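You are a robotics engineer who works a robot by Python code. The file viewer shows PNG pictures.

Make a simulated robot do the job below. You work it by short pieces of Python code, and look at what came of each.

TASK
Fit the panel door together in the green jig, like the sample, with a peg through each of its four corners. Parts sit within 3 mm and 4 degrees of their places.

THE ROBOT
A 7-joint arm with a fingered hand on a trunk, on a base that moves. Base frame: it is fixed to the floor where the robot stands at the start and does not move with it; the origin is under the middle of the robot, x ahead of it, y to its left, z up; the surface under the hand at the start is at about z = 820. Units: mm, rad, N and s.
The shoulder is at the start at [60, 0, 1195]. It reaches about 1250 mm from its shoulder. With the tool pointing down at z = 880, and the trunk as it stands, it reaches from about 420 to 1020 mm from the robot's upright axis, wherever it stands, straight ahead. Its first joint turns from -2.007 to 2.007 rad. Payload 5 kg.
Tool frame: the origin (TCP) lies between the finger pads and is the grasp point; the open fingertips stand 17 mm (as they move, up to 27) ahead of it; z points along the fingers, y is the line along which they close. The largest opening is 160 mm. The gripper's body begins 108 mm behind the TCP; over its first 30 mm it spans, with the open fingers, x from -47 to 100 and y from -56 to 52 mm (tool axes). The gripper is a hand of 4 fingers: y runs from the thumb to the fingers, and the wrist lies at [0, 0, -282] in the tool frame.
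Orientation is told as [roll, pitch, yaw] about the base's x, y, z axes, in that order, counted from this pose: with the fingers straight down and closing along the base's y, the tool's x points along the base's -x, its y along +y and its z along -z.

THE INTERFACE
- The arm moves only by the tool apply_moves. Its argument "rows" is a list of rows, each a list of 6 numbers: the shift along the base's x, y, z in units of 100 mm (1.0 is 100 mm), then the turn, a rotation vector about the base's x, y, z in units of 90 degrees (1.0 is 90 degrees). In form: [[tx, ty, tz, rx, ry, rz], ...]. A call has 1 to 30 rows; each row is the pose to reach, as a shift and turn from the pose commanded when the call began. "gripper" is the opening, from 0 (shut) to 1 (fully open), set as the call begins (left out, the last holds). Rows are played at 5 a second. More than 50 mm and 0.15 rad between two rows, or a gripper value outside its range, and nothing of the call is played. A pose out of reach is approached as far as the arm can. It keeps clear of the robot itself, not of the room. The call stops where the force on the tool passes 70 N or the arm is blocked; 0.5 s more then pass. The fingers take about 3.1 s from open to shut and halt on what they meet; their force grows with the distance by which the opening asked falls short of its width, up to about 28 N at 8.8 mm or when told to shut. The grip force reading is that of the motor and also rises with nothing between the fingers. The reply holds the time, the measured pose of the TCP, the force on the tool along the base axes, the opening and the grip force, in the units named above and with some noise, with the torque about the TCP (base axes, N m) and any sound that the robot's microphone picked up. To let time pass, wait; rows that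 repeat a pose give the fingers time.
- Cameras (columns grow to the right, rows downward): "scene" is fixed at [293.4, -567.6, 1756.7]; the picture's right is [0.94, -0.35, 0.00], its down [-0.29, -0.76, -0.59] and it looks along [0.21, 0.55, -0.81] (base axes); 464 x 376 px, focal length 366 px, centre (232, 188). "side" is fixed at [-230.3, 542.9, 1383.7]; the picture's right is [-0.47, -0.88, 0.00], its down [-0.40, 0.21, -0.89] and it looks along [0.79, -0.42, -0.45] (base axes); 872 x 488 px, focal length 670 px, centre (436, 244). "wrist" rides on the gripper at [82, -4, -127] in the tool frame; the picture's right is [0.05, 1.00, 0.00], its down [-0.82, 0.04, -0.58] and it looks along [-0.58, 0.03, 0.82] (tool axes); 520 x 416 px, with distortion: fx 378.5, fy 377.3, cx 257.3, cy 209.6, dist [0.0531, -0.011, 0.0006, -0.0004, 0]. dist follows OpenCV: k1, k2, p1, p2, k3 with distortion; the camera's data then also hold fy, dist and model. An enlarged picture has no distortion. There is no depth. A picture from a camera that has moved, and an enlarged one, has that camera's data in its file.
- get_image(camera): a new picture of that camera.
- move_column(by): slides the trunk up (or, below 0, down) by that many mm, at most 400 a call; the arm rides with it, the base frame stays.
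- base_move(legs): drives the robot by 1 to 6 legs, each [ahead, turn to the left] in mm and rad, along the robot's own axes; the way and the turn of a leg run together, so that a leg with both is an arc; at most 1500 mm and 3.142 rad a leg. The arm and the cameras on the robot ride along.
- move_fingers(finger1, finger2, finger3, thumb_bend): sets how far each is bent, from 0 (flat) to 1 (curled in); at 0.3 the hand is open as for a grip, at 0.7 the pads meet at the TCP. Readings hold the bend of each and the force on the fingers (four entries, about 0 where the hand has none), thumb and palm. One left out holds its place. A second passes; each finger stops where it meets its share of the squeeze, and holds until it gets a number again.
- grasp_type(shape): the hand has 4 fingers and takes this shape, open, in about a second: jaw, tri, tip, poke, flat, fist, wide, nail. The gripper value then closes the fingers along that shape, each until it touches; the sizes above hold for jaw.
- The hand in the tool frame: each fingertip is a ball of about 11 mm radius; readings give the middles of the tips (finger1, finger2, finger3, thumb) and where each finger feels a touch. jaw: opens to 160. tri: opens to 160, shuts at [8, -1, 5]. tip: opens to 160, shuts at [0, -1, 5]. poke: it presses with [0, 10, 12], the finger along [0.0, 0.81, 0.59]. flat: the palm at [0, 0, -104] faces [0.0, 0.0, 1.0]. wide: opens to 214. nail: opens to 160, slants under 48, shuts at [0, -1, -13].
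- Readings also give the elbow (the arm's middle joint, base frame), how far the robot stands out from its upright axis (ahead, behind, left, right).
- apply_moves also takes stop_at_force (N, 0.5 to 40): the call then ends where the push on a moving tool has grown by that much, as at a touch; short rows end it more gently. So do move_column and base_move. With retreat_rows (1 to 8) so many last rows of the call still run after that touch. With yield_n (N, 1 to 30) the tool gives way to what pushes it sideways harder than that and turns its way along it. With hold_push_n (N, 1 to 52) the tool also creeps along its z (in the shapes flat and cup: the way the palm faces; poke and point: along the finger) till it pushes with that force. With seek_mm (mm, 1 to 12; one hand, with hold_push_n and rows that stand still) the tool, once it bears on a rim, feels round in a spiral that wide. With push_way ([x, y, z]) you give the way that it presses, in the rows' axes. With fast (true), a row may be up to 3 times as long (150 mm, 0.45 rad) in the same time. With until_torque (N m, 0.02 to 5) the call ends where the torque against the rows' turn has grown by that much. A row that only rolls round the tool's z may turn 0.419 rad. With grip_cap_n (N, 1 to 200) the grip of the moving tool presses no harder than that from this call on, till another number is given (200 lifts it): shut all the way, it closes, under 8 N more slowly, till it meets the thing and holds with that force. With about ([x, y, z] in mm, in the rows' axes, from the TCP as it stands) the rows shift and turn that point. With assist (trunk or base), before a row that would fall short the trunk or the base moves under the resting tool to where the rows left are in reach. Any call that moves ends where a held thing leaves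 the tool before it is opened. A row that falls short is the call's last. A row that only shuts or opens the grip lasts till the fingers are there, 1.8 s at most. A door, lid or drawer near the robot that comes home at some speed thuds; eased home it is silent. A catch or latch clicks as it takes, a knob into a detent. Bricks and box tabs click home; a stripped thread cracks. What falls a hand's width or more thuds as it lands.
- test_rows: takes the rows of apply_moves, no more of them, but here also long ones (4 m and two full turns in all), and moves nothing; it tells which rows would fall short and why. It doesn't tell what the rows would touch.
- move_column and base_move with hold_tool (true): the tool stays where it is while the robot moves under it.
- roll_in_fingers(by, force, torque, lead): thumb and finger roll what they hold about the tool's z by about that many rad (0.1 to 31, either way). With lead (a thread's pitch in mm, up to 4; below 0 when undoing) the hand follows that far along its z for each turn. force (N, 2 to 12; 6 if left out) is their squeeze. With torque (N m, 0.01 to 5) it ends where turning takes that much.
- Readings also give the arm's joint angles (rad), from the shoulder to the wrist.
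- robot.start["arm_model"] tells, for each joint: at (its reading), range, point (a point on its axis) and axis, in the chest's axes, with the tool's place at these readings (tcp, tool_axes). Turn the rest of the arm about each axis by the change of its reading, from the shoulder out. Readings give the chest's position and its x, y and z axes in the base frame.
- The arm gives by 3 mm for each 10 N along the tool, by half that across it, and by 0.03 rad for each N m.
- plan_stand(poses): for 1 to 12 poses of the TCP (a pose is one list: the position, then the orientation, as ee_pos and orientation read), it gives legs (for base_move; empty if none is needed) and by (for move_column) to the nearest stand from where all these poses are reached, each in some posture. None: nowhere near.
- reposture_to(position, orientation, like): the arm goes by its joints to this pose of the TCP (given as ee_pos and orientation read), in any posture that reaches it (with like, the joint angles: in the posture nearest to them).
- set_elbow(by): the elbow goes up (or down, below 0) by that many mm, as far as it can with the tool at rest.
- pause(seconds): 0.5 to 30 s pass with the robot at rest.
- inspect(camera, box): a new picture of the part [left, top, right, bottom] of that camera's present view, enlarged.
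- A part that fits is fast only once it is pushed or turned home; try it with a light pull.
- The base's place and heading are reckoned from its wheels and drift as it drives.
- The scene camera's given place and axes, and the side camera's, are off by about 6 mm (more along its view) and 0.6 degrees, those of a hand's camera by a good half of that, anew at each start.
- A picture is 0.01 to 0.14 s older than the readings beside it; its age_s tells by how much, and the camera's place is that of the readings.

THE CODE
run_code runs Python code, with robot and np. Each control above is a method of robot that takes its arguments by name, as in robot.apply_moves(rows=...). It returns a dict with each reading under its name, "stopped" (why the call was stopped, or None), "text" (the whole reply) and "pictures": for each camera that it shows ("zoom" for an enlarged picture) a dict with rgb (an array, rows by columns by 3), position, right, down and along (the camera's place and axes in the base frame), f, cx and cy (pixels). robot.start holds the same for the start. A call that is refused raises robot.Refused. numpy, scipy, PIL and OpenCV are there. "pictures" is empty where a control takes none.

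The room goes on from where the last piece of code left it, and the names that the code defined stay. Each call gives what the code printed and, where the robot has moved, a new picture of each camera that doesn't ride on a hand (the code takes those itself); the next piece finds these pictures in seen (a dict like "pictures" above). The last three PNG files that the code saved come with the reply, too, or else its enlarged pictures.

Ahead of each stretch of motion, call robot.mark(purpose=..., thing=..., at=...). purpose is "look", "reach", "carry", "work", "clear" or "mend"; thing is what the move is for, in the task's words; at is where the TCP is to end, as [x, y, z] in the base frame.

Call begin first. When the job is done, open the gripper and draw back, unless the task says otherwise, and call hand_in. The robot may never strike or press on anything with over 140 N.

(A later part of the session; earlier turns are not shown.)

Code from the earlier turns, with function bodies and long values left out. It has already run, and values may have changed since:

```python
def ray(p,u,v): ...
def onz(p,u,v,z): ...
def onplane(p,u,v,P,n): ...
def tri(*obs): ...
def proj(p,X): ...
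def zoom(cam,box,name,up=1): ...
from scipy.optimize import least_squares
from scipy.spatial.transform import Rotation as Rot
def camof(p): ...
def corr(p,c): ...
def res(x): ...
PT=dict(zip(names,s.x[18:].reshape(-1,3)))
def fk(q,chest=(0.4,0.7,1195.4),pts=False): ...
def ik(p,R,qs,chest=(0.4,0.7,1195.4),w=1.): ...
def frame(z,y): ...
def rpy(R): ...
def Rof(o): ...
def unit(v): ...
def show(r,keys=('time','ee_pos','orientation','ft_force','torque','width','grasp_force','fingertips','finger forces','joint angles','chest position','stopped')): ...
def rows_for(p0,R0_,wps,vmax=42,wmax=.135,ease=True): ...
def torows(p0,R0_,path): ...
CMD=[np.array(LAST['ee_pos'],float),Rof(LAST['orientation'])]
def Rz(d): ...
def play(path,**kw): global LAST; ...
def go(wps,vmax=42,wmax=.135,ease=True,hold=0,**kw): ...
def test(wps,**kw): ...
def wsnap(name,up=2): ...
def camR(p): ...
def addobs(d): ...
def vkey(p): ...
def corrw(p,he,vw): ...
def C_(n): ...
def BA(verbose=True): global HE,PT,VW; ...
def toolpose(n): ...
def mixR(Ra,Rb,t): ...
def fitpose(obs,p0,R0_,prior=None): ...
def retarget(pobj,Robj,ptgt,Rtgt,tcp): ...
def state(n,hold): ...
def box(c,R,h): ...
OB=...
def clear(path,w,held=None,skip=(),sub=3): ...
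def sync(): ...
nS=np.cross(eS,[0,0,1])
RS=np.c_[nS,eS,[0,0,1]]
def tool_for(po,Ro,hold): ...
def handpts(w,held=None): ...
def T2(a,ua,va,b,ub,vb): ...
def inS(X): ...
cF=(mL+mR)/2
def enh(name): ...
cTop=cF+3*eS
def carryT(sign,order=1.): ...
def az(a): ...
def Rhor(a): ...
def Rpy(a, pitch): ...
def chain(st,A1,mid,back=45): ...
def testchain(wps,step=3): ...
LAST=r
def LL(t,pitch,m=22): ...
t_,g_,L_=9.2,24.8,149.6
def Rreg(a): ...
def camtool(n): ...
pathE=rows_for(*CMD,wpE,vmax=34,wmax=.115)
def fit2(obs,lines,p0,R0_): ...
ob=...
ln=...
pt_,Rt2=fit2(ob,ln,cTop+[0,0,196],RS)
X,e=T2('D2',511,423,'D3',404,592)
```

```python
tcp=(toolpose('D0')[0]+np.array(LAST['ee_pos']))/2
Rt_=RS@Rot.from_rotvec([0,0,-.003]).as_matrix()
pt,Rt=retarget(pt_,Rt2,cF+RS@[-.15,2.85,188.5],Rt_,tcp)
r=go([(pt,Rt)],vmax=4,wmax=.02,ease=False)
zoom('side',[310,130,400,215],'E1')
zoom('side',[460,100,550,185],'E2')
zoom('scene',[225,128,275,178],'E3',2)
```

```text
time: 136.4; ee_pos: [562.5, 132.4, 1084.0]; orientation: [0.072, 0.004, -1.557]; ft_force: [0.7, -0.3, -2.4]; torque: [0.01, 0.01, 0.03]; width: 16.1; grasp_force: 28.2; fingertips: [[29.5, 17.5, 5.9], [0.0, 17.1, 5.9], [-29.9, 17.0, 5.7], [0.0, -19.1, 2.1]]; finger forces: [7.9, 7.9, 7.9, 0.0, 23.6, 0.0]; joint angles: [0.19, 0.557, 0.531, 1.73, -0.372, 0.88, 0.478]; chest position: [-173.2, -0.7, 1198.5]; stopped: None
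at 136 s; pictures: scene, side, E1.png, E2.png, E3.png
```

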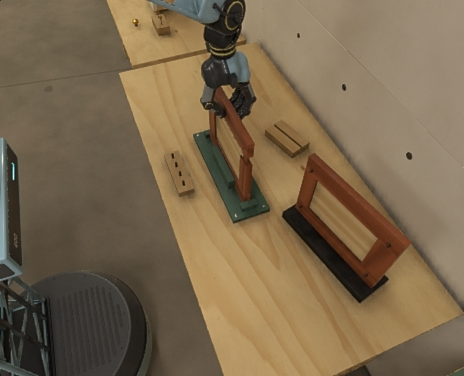

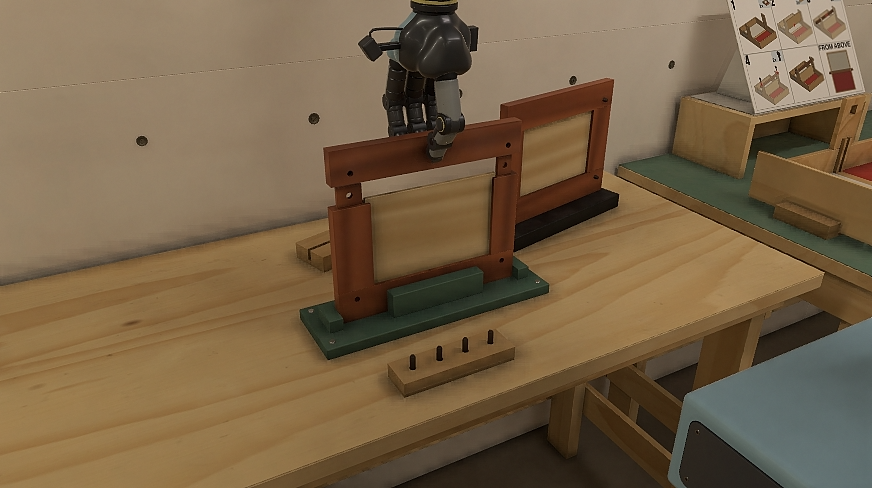

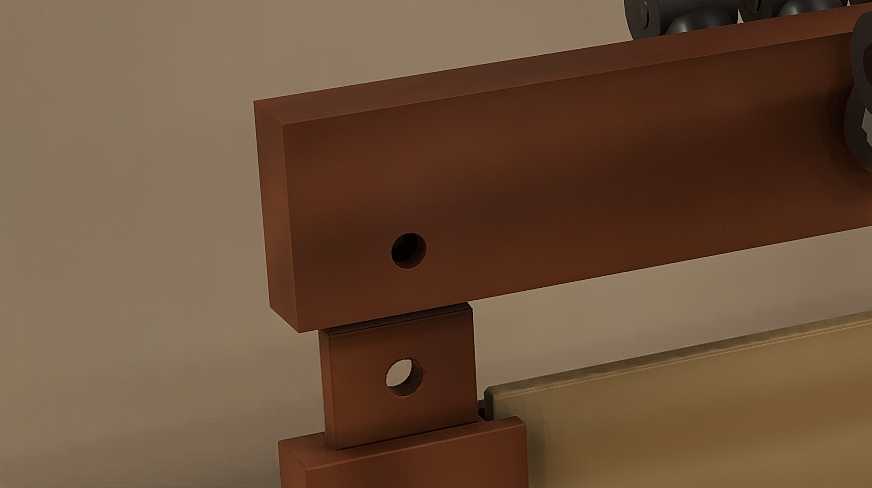

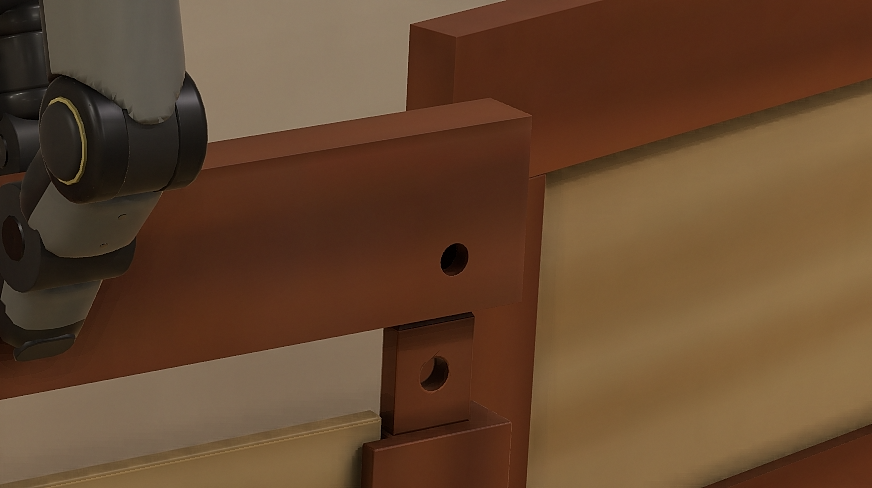

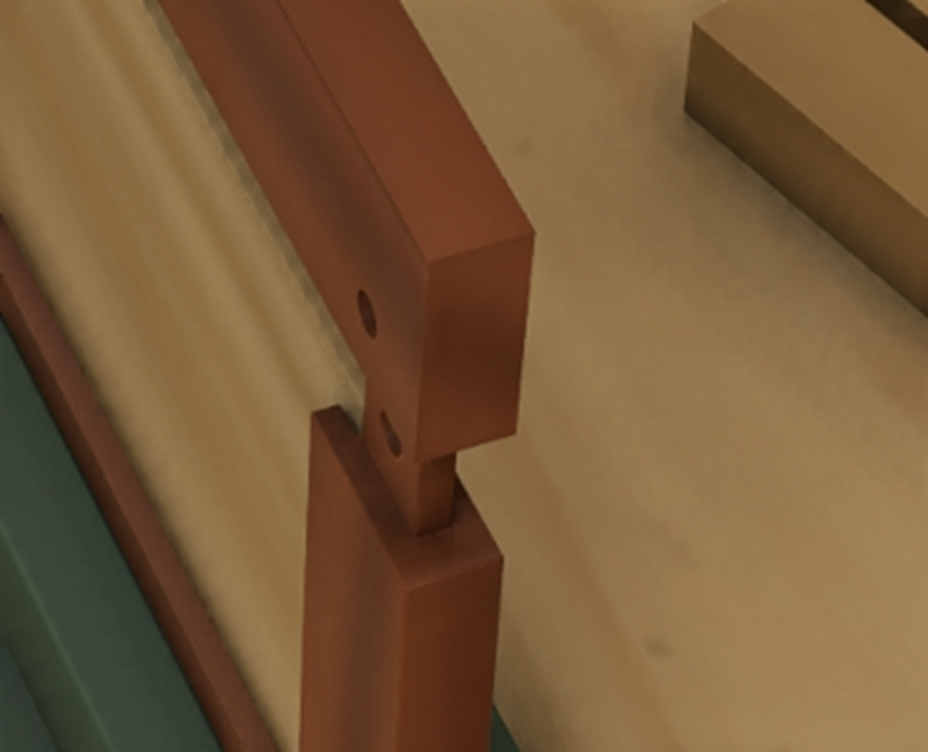

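```python
zoom('scene',[190,65,240,115],'E4',2)
```

```text
at 136 s; pictures: E4.png
```

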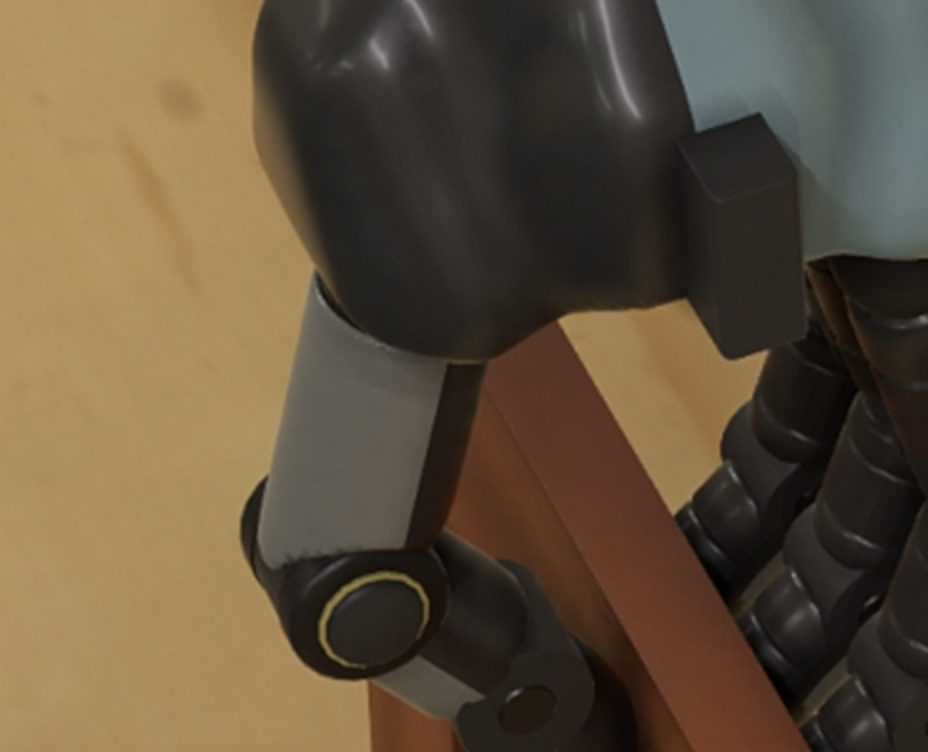

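```python
ob=[('E1',284,124,(-t_,L_,g_)),('E1',253,101,(t_,L_,g_)),('E1',300,333,(-t_,L_,-g_)),('E1',270,307,(t_,L_,-g_)),('E1',408,251,(-t_,121.8,-10)),
('E2',531,116,(-t_,-L_,g_)),('E2',489,97,(t_,-L_,g_)),('E2',454,259,(-t_,-127.8,-10)),('E3',429,263,(-t_,-L_,g_)),('E3',535,233,(t_,-L_,g_)),('E3',416,463,(-t_,-L_,-g_)),('E3',516,434,(t_,-L_,-g_)),('E3',367,313,(-t_,-127.8,-10))]
ln=[('E4',490,400,(-t_,L_,g_),(-t_,0,g_)),('E4',692,750,(-t_,L_,g_),(-t_,0,g_)),('E4',558,320,(t_,L_,g_),(t_,0,g_)),('E4',812,750,(t_,L_,g_),(t_,0,g_))]
pt_,Rt2=fit2(ob,ln,cTop+[0,0,188],RS)
print(inS(pt_),Rot.from_matrix(RS.T@Rt2).as_rotvec())
print('mortise A',inS(pt_+Rt2@[0,121.8,-g_]),'B',inS(pt_+Rt2@[0,-127.8,-g_]))
```

```text
res [-1.3, 0.4, 1.1, 0.3, -1.5, -0.6, 0.3, -0.4, 0.5, -0.4, -0.5, -1.1, 0.4, 0.4, -0.9, -0.4, 0.6, -0.8, -1.2, -0.8, -0.2, 0.9, -0.4, 0.3, 2.1, 1.9, 2.6, 1.0, -3.9, -4.4]
[  0.06   2.34 187.84] [-0.     0.007 -0.002]
mortise A [  0.09 124.14 163.04] B [  -0.3  -125.46  163.04]
at 136 s; pictures: none, as the robot has not moved
```

```python
p=CMD[0]+RS@[0,.5,0];R=Rot.from_rotvec(RS@[0,-.004,0]).as_matrix()@CMD[1]
robot.mark(purpose='work',thing='top stile down onto the tenons',at=[float(p[0]),float(p[1]),float(p[2]-34)])
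r=go([(p+[0,0,-2],R),(p+[0,0,-37],R)],vmax=3.5,ease=False,stop_at_force=10)
zoom('side',[310,140,400,225],'F1')
zoom('side',[460,115,550,200],'F2')
zoom('scene',[225,135,275,185],'F3',2)
```

```text
time: 138.9; ee_pos: [561.9, 133.7, 1050.8]; orientation: [0.081, 0.0, -1.566]; ft_force: [-0.9, 1.2, 6.2]; torque: [0.02, 0.05, 0.07]; width: 15.5; grasp_force: 27.6; fingertips: [[29.8, 17.7, 5.8], [0.0, 17.1, 5.9], [-29.9, 17.0, 5.7], [-0.6, -19.4, 3.7]]; finger forces: [7.9, 8.0, 9.1, 0.0, 24.8, 0.1]; joint angles: [0.166, 0.588, 0.499, 1.759, -0.4, 0.812, 0.511]; chest position: [-173.7, -0.7, 1198.8]; stopped: None
at 139 s; pictures: scene, side, F1.png, F2.png, F3.png
```

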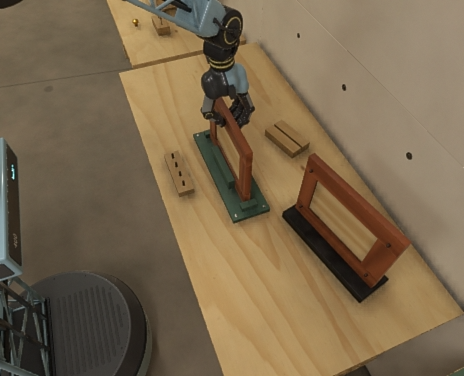

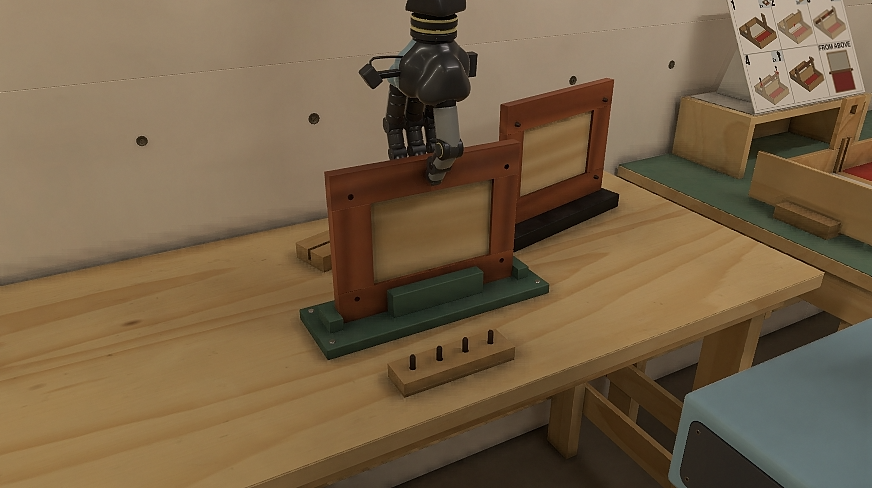

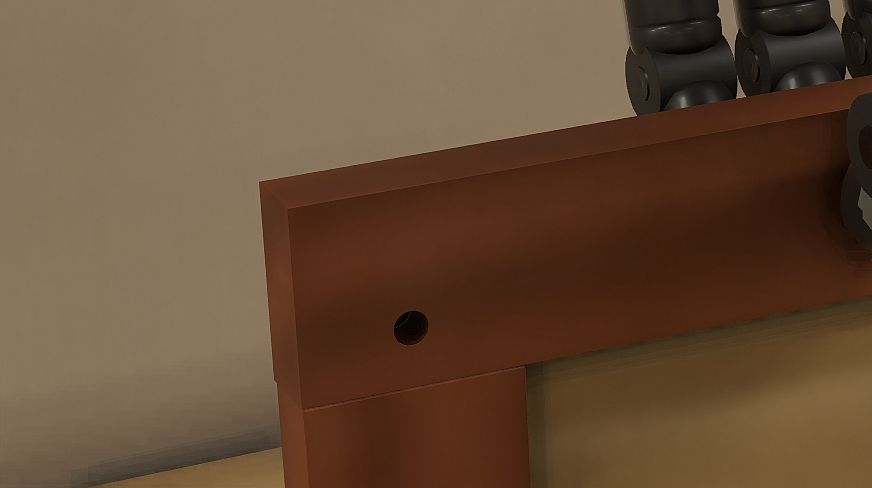

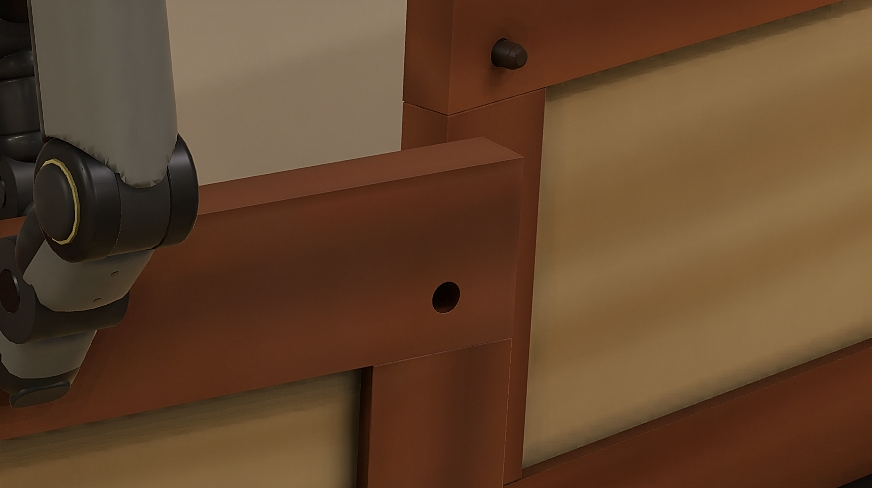

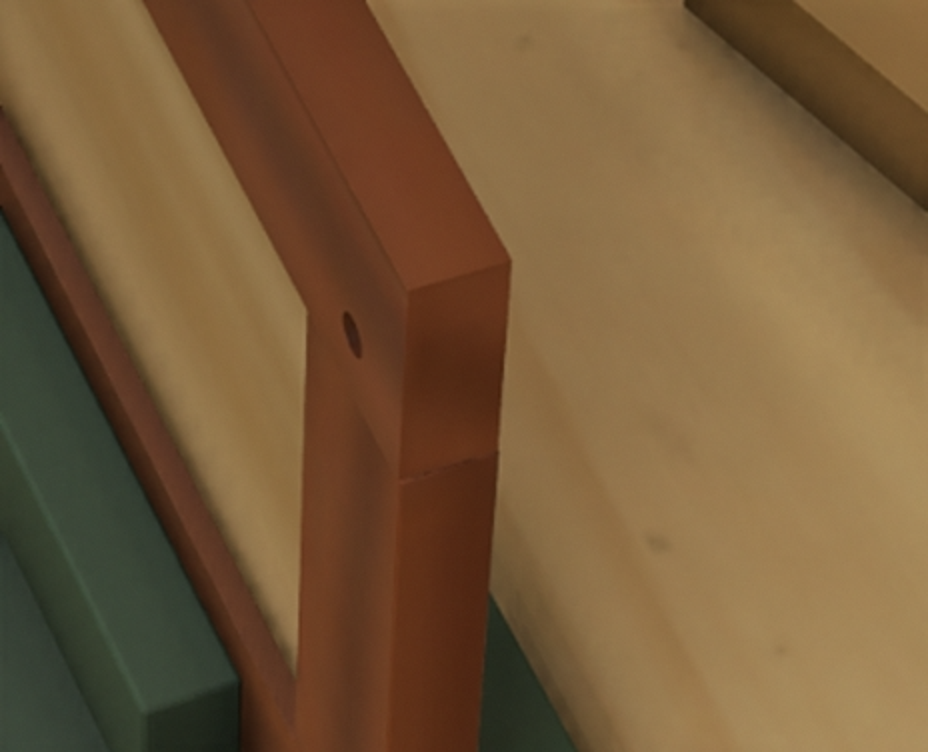

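```python
zoom('side',[505,112,535,132],'G1')
zoom('scene',[296,162,326,186],'G2',2)
zoom('side',[380,255,500,325],'G3')
```

```text
at 139 s; pictures: G1.png, G2.png, G3.png
```

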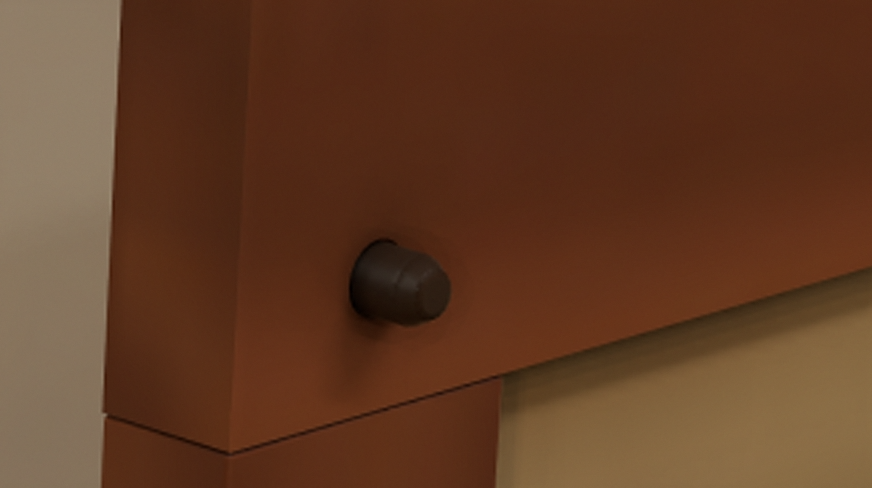

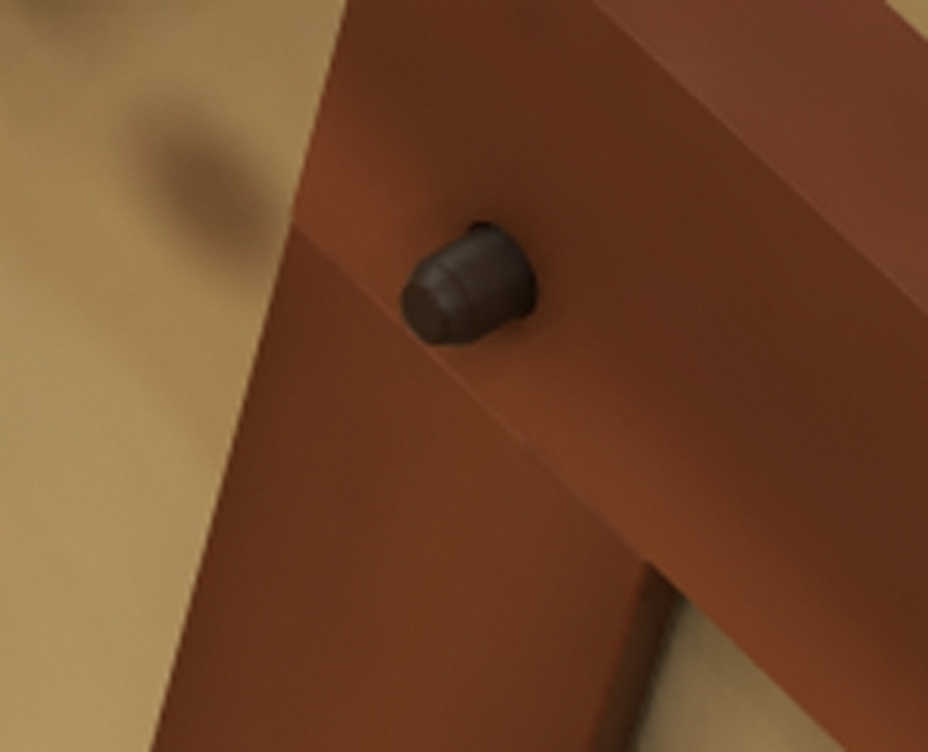

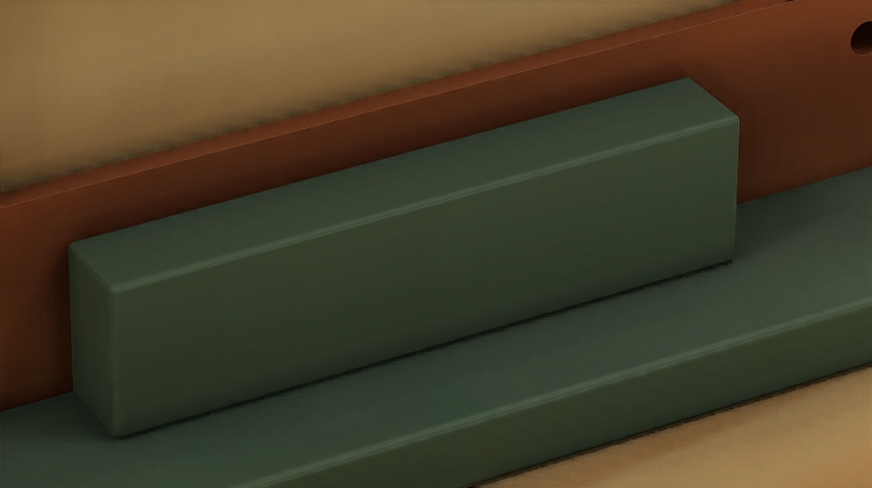

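```python
zoom('side',[385,318,525,398],'G4')
zoom('scene',[155,145,215,200],'G5',2)
```

```text
at 139 s; pictures: G4.png, G5.png
```

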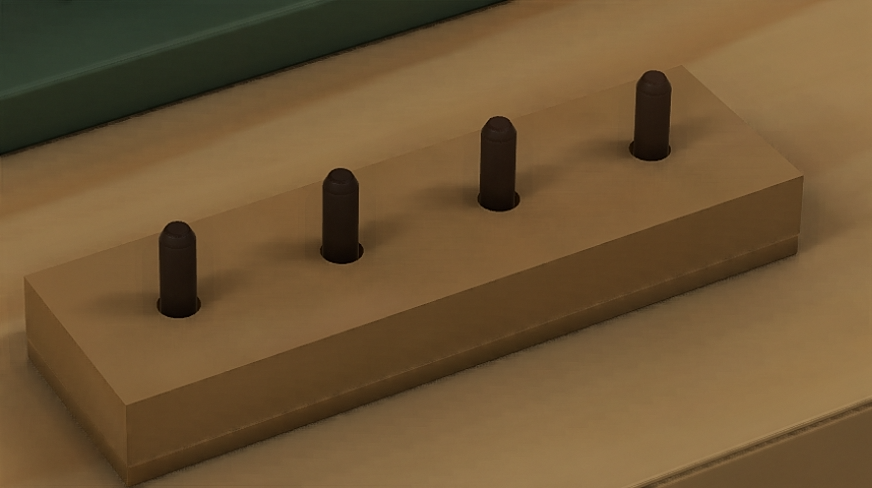

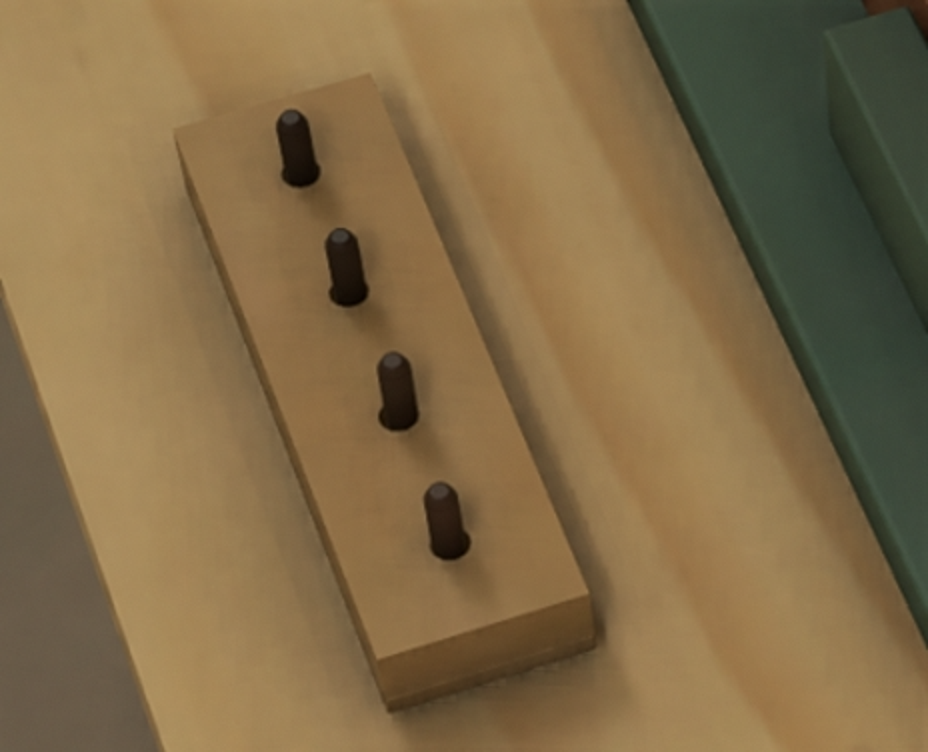

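```python
tipS,e=T2('G1',435,297,'G2',424,315);c1,e1=T2('G1',230,454,'G2',292,224);c2,e2=T2('G1',502,376,'G2',647,562)
eM=unit((PT['smL']-PT['smR'])*[1,1,0]);nM=np.cross(eM,[0,0,1]);print(tipS,c1,c2,e,e1,e2,'stand-out',(c1-tipS)@nM,(c2-tipS)@nM)
PEG=[]
for a in[('G4',177,227,'G5',291,117),('G4',340,174,'G5',341,236),('G4',498,122,'G5',392,359),('G4',652,76,'G5',440,490)]:
    X,e=T2(*a);PEG.append(X);print(X,e)
kk,e=T2('G4',803,176,'G5',376,660);print(kk,onplane(C_('G4'),799,234,kk,[1,0,0]),onplane(C_('G4'),797,254,kk,[1,0,0]))
jb=[onz(C_('G3'),u,v,838.3) for u,v in[(116,438),(733,261)]];print('jaw',np.round(jb,1),onplane(C_('G3'),114,290,jb[0],nS),onplane(C_('G3'),739,118,jb[0],nS))
OB.pop('T');OB['top']=box(cTop+[0,0,154.5],RS,[9.3,150,25])
HOLE={'LL':PT['hL'].copy(),'LR':PT['hR'].copy()}
HOLE['UL']=onplane(C_('F1'),411,328,cF-9.3*nS,nS);HOLE['UR'],e=T2('F2',446,297,'F3',352,334)
for k in HOLE:print(k,HOLE[k],inS(HOLE[k]))
```

```text
[ 688.4 -107.1 1044.8] [ 691.6  -84.2 1029.5] [ 701.6 -126.2 1029.5] [0.3, 0.3] [0.2, 0.2] [0.1, 0.1] stand-out 8.373308834816632 8.461043430337988
[407.4 238.6 862.1] [0.0, 0.0]
[408.3 198.8 861.9] [0.0, 0.0]
[409.1 159.  862.2] [0.0, 0.0]
[408.7 119.1 861.9] [0.1, 0.1]
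[384.1  93.7 841.7] [384.1    93.838 825.889] [384.1    94.021 820.397]
jaw [[532.  208.1 838.3]
 [533.4  54.5 838.3]] [532.054 207.466 874.655] [534.011  53.981 874.776]
LL [552.705 256.044 873.291] [ -9.44 124.85 -14.55]
LR [555.787   6.81  873.389] [  -9.53 -124.4   -14.45]
UL [ 552.833  256.793 1032.696] [ -9.3  125.6  144.86]
UR [ 554.3    7.2 1032.8] [ -11.01 -124.    144.96]
at 139 s; pictures: none, as the robot has not moved
```

```python
ct=camtool('C4')
for nm,u,v,x in[('th dist',358,371,12),('th mid',122,468,15),('f1 dist',775,219,41),('f1 mid',1000,330,42)]:print(nm,onplane(ct,u,v,[x,0,0],[1,0,0]).round(1))
ct=camtool('C0')
for nm,u,v,x in[('th dist',232,369,12),('f1 dist',915,232,41)]:print('64:',nm,onplane(ct,u,v,[x,0,0],[1,0,0]).round(1))
```

```text
th dist [ 12.  -31.2 -16.4]
th mid [ 15.  -57.4 -48.8]
f1 dist [ 41.   37.2 -10.5]
f1 mid [ 42.   53.5 -48.3]
64: th dist [ 12.  -52.6 -17.6]
64: f1 dist [ 41.   58.5 -13.8]
at 139 s; pictures: none, as the robot has not moved
```

```python
SHAPE='tip'
def handpts(w,held=None):
    S=[];t=w/2+11
    def chain_(ch,rr):
        for i in range(len(ch)-1):
            for f in(0,.33,.67):S.append(np.r_[np.array(ch[i],float)*(1-f)+np.array(ch[i+1],float)*f,rr[i]*(1-f)+rr[i+1]*f])
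    k=1-w/200
    for x in((0,) if SHAPE=='tip' else(30,0,-30)):chain_([[x,t-1,6],[x,t+19*k,-12],[x,t*.8+38*k+2,-48],[x,35,-110]],[11,12,15,16]);S.append([x,t+6,15,4])
    chain_([[0,-t-1,4],[0,-t-13*k,-17],[0,-t*.8-42*k-2,-49],[0,-35,-110]],[11,14,16,16]);S.append([0,-t-7,14,4.5])
    if SHAPE=='tip':
        for x in(30,-30):chain_([[x,124,-14.7],[x,80,-60],[x,35,-110]],[12,14,16])
    for x in(-22,22):
        for y in(-28,28):
            for z in(-130,-155):S.append([x,y,z,28])
    S+=[[82,-4,-135,22],[60,-4,-140,12],[0,0,-190,38],[0,0,-230,45],[0,0,-282,62],[-52,0,-150,16]]
    if held is not None:S+=list(held)
    return np.array(S,float)
OB['jaws']=box([563,131,856.5],RS,[30.5,77.5,18.3])
alp=np.radians(22);bet=np.radians(4.5)
l_=np.array([0,np.cos(bet),np.sin(bet)]);zz_=np.array([0,-np.sin(bet),np.cos(bet)]);xx_=np.array([1.,0,0])
d_=np.sin(alp)*xx_+np.cos(alp)*zz_;h_=np.cross(l_,d_)
PF=np.c_[h_,l_,d_];pc=np.array([0,-1,4.8])
def Rpeg(d,h):return np.c_[h,np.cross(d,h),d]@PF.T
RIns=Rpeg(nS,np.array([0,0,1.]))
def Rpick(a):return Rpeg(np.array([0,0,-1.]),az(a))
RK=Rpick(-45)
def tcp_at(c,R):return np.array(c,float)-R@pc
save=[CMD[0].copy(),CMD[1].copy()]
for k in HOLE:
    print(k);pe=tcp_at(HOLE[k]-15.5*nS,RIns);CMD[0],CMD[1]=pe-40*nS,RIns;clear([(pe,RIns)],22)
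for i in(0,3):
    print('pick',i);pk=tcp_at(PEG[i]-[0,0,5.5],RK);CMD[0],CMD[1]=pk+[0,0,30],RK;clear([(pk,RK)],22,skip=('pegs',))
CMD[0],CMD[1]=save
p=CMD[0].copy();Rn=CMD[1].copy()
def turn(Ra,Rb,t):return mixR(Ra,Rb,t)
pk=tcp_at(PEG[0]-[0,0,5.5],RK)
wp1=[(p+[0,0,48],Rn),([480,160,1110],turn(Rn,RK,.25)),([400,215,1030],turn(Rn,RK,.7)),(pk+[0,0,70],RK)]
SHAPE='jaw';path1=rows_for(*CMD,wp1,vmax=36,wmax=.13);clear(path1,35);print('open');clear(path1[8:],160,sub=1);SHAPE='tip'
def carrypeg(pk,hole,gap=7):
    pre=tcp_at(hole-(30.5+gap)*nS,RIns)
    mid=(pk+pre)/2;mid[0]=min(mid[0],440);mid[2]=max(mid[2],930)
    return [(pk+[0,0,28],RK),(mid,mixR(RK,RIns,.5)),(pre-22*nS+[0,0,4],mixR(RK,RIns,.95)),(pre,RIns)]
print(testchain((wp1,[(pk,RK)],carrypeg(pk,HOLE['UL'])),2))
```

```text
LL
   table (23.4, 1, [-30.0, 124.0, -15.0]) [23.4]
   jigbase (7.4, 1, [-30.0, 124.0, -15.0]) [7.4]
   stile (0.8, 1, [0.0, -29.0, 14.0]) [0.8]
   jaws (4.3, 1, [0.0, 39.0, -12.0]) [4.3]
   railA (10.6, 1, [0.0, -23.0, 4.0]) [10.6]
   pegblock (15.0, 1, [-30.0, 95.0, -45.0]) [15.0]
   pegs (2.4, 1, [-30.0, 65.0, -76.0]) [2.4]
   panel (12.3, 1, [0.0, 21.0, 6.0]) [12.3]
LR
   table (23.5, 1, [-30.0, 124.0, -15.0]) [23.5]
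   jigbase (24.1, 1, [0.0, -23.0, 4.0]) [24.1]
   stile (0.8, 1, [0.0, -29.0, 14.0]) [0.8]
   jaws (3.9, 1, [0.0, -34.0, -17.0]) [3.9]
   panel (11.2, 1, [0.0, -29.0, 14.0]) [11.2]
   railB (10.1, 1, [0.0, -23.0, 4.0]) [10.1]
UL
   railA (1.2, 1, [0.0, -29.0, 14.0]) [1.2]
   panel (11.6, 1, [0.0, 28.0, 15.0]) [11.6]
   top (0.5, 1, [0.0, -29.0, 14.0]) [0.5]
UR
   panel (9.3, 1, [0.0, -29.0, 14.0]) [9.3]
   railB (4.5, 1, [0.0, -29.0, 14.0]) [4.5]
   top (2.2, 1, [0.0, -29.0, 14.0]) [2.2]
pick 0
   table (20.6, 1, [0.0, -29.0, 14.0]) [20.6]
   railA (37.0, 1, [22.0, -28.0, -155.0]) [37.0]
   pegblock (-0.4, 1, [0.0, -29.0, 14.0]) [-0.4]
   panel (30.5, 1, [82.0, -4.0, -135.0]) [30.5]
   top (15.7, 1, [0.0, 0.0, -282.0]) [15.7]
pick 3
   table (20.4, 1, [0.0, -29.0, 14.0]) [20.4]
   pegblock (-0.6, 1, [0.0, -29.0, 14.0]) [-0.6]
   panel (30.7, 1, [82.0, -4.0, -135.0]) [30.7]
   railB (25.8, 1, [82.0, -4.0, -135.0]) [25.8]
   top (15.7, 1, [0.0, 0.0, -282.0]) [15.7]
   railA (38.5, 21, [22.0, -28.0, -155.0]) [56.2, 61.0, 69.9, 70.8, 69.9, 70.1, 73.2, 76.6, 80.2, 84.9, 91.0, 98.6, 101.3, 86.9, 73.4, 61.0, 51.0, 46.2, 46.1, 43.1, 38.5]
   panel (25.3, 1, [-30.0, 28.0, 6.0]) [25.3, 45.0, 62.0, 63.2, 64.2, 66.5, 71.9, 76.8, 81.5, 87.2, 92.5, 97.1, 102.8, 108.2, 97.6, 81.8, 65.5, 49.7, 36.8, 30.3, 30.0]
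   top (6.3, 1, [-30.0, 28.0, 6.0]) [6.3, 7.8, 18.7, 19.3, 20.7, 22.8, 32.4, 42.1, 50.2, 56.6, 65.4, 73.3, 80.5, 70.0, 55.4, 40.8, 27.2, 18.7, 17.8, 20.3, 23.1]
open
   railA (38.5, 13, [22.0, -28.0, -155.0]) [100.9, 106.8, 115.5, 115.9, 101.3, 86.9, 73.4, 61.0, 51.0, 46.2, 48.8, 43.1, 38.5]
   panel (30.3, 12, [82.0, -4.0, -135.0]) [57.3, 63.2, 73.1, 85.9, 98.5, 109.3, 97.6, 81.8, 65.5, 49.7, 36.8, 30.3, 30.5]
   top (18.7, 10, [82.0, -4.0, -135.0]) [22.4, 36.9, 51.9, 68.4, 81.1, 70.0, 55.4, 40.8, 27.2, 18.7, 19.4, 22.6, 24.2]
([10, 11, 18], 'every row is in reach')
at 139 s; pictures: scene, side
```

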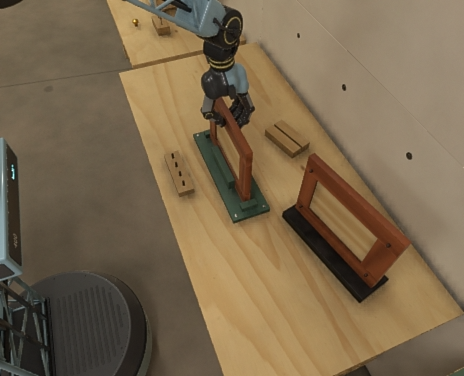

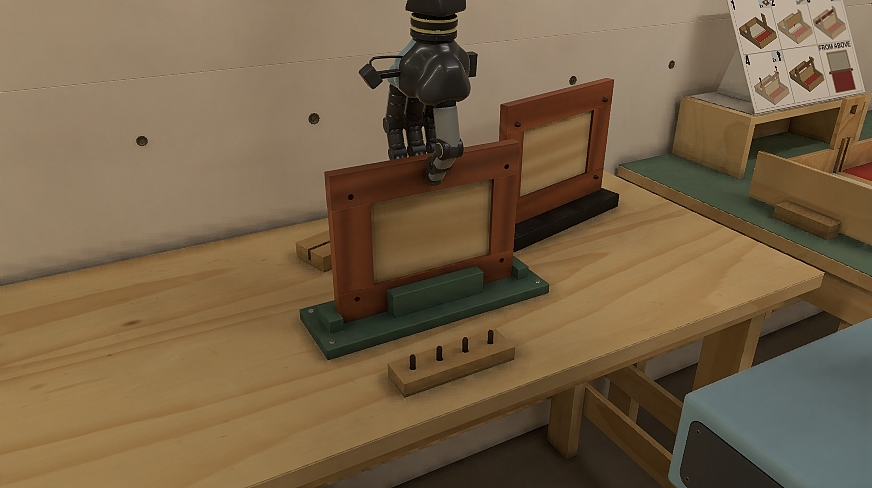

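```python
order=[(0,'UL'),(1,'UR'),(2,'LL'),(3,'LR')]
for a in(-58,-70):
    RK=Rpick(a);pk=tcp_at(PEG[0]-[0,0,5.5],RK)
    wp1=[(p+[0,0,52],Rn),([470,160,1110],turn(Rn,RK,.25)),([385,215,1030],turn(Rn,RK,.7)),(pk+[-5,0,70],RK)]
    print(a,testchain((wp1,[(pk,RK)],carrypeg(pk,HOLE['UL'])),2))
    CMD[0],CMD[1]=pk+[0,0,30],RK;clear([(pk,RK)],22,skip=('pegs','table','pegblock'));CMD[0],CMD[1]=save
    seq=[wp1]
    for i,k in order[:2]:
        q=tcp_at(PEG[i]-[0,0,5.5],RK);c=carrypeg(q,HOLE[k]);seq+=[[(q,RK)],c]
        if i==0:seq+=[c[::-1][1:]]
    print(testchain(seq,4))
```

```text
-58 ([11, 12, 20], 'every row is in reach')
   top (28.0, 1, [0.0, 0.0, -282.0]) [28.0]
([6, 7, 11, 15, 16, 20], 'every row is in reach')
-70 ([12, 13, 21], 'every row is in reach')
([6, 7, 11, 15, 16, 20], 'every row is in reach')
at 139 s; pictures: scene, side
```

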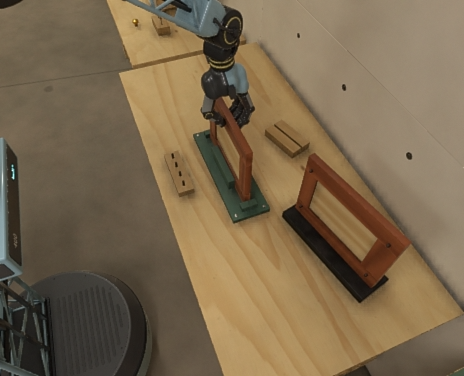

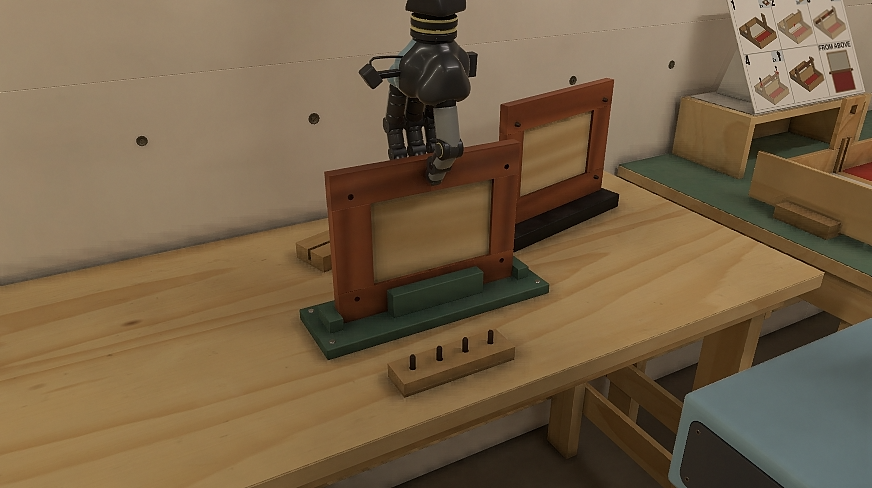

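```python
RK=Rpick(-60);pk=tcp_at(PEG[0]-[0,0,5.5],RK)
wp1=[(p+[0,0,58],Rn),([470,150,1120],turn(Rn,RK,.18)),([385,205,1050],turn(Rn,RK,.6)),(pk+[-6,0,85],turn(Rn,RK,.97)),(pk+[0,0,36],RK)]
path1=rows_for(*CMD,wp1,vmax=34,wmax=.13);print(len(path1))
clear(path1[:10],160);print('later');CMD[0],CMD[1]=path1[9];clear(path1[10:],70);CMD[0],CMD[1]=save
print(robot.test_rows(rows=torows(*CMD,path1))['text'])
```

```text
24
   top (32.7, 7, [0.0, 97.0, 15.0]) [64.2, 70.1, 71.8, 50.2, 35.6, 33.3, 32.7, 39.0, 38.2, 39.2]
later
   pegblock (37.0, 14, [0.0, -53.0, 14.0]) [223.5, 212.6, 201.6, 190.9, 180.9, 171.4, 161.7, 151.4, 139.8, 124.4, 106.1, 85.0, 54.4, 37.0]
   pegs (36.2, 14, [0.0, -47.0, 4.0]) [203.8, 192.6, 181.7, 171.7, 162.7, 154.1, 145.4, 136.0, 123.8, 109.2, 92.8, 74.2, 48.2, 36.2]
   top (39.2, 10, [82.0, -4.0, -135.0]) [48.8, 64.9, 83.9, 94.2, 81.8, 70.1, 59.3, 49.7, 42.4, 39.2, 39.4, 44.0, 46.2, 44.5]
every row is in reach
fingertips at the last pose, as now bent (base frame): [[405.0, 206.0, 882.0], [391.0, 230.0, 893.0], [377.0, 254.0, 904.0], [422.0, 248.0, 892.0]]
at 139 s; pictures: scene, side
```

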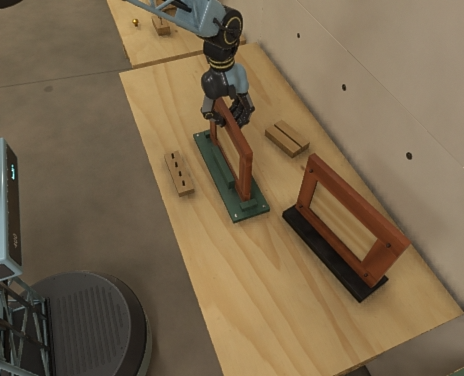

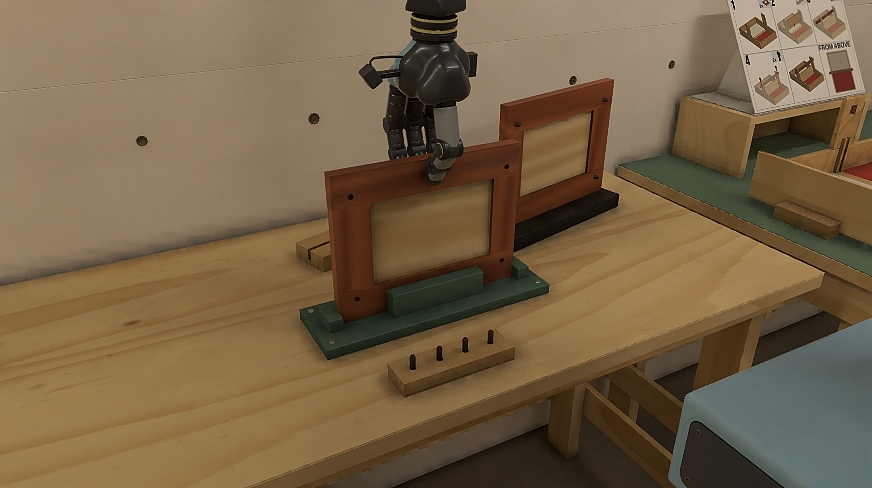

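```python
robot.mark(purpose='clear',thing='top stile',at=[float(x) for x in p+[0,0,58]])
r=robot.grasp_type(shape='tip');LAST=r;show(r)
robot.mark(purpose='reach',thing='first peg',at=[float(x) for x in pk])
r=play(path1,gripper=.14)
wsnap('H0')
tp=toolpose('H0');print(tp[0]-CMD[0],Rot.from_matrix(tp[1]@RK.T).as_rotvec())
zoom('side',[370,270,510,400],'H1')
```

```text
time: 139.8; ee_pos: [561.3, 134.2, 1048.6]; orientation: [0.079, 0.001, -1.566]; ft_force: [-0.1, 0.1, 0.2]; torque: [-0.01, 0.0, 0.02]; width: 159.9; grasp_force: 0.0; fingertips: [[29.4, 115.7, -6.9], [-0.4, 87.2, 8.0], [-29.8, 113.9, -7.6], [0.0, -86.2, 6.9]]; finger forces: [0.0, 0.1, 0.0, 0.0, 0.0, 0.0]; joint angles: [0.162, 0.592, 0.496, 1.759, -0.401, 0.808, 0.515]; chest position: [-173.3, -0.6, 1198.5]; stopped: None
time: 145.2; ee_pos: [407.5, 237.4, 897.2]; orientation: [0.082, -0.387, 2.092]; ft_force: [0.1, 0.2, -0.7]; torque: [-0.01, 0.01, 0.05]; width: 22.2; grasp_force: 0.0; fingertips: [[30.5, 122.9, -14.6], [-0.1, 21.6, 6.0], [-29.8, 124.4, -15.1], [-0.3, -23.9, 4.3]]; finger forces: [0.0, 0.0, 0.1, 0.0, 0.0, 0.0]; joint angles: [-0.129, 0.728, 0.168, 1.936, 0.372, 0.703, 2.555]; chest position: [-173.2, -0.4, 1199.0]; stopped: None
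[0.836 0.635 0.409] [-0.001  0.004 -0.001]
at 145 s; pictures: scene, side, H0.png, H1.png
```

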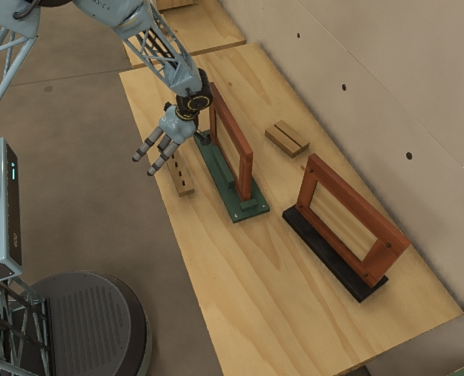

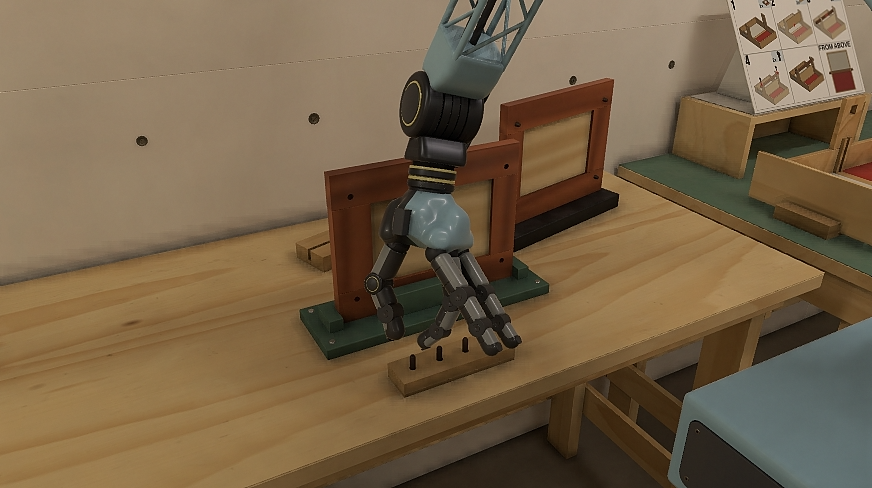

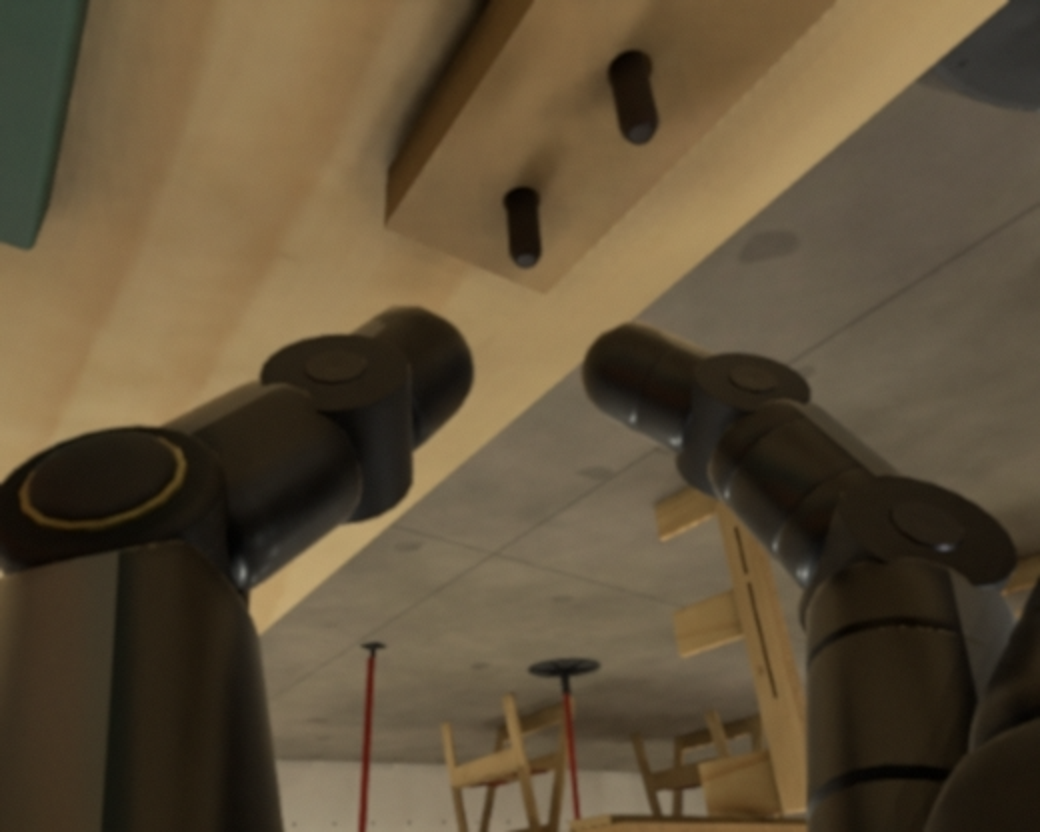

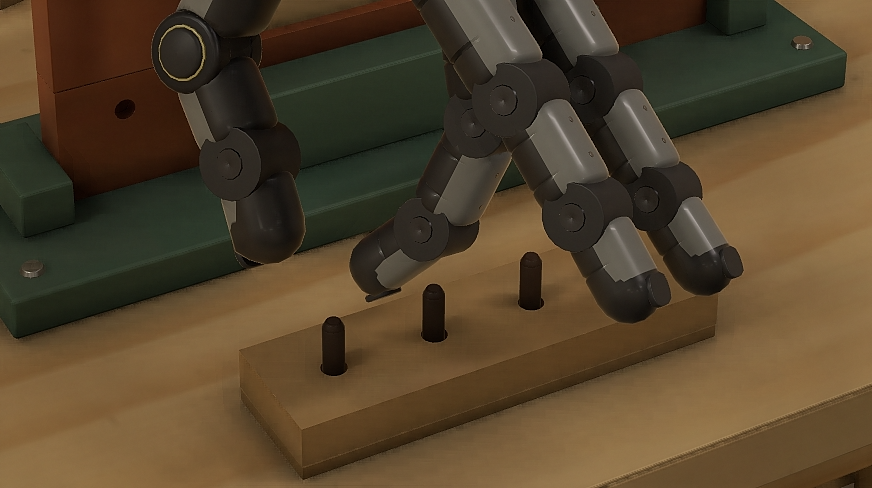

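```python
zoom('wrist',[180,10,360,154],'H2',2)
zoom('wrist',[185,135,345,240],'H3',2)
zoom('side',[380,305,460,375],'H4')
```

```text
at 145 s; pictures: H2.png, H3.png, H4.png
```

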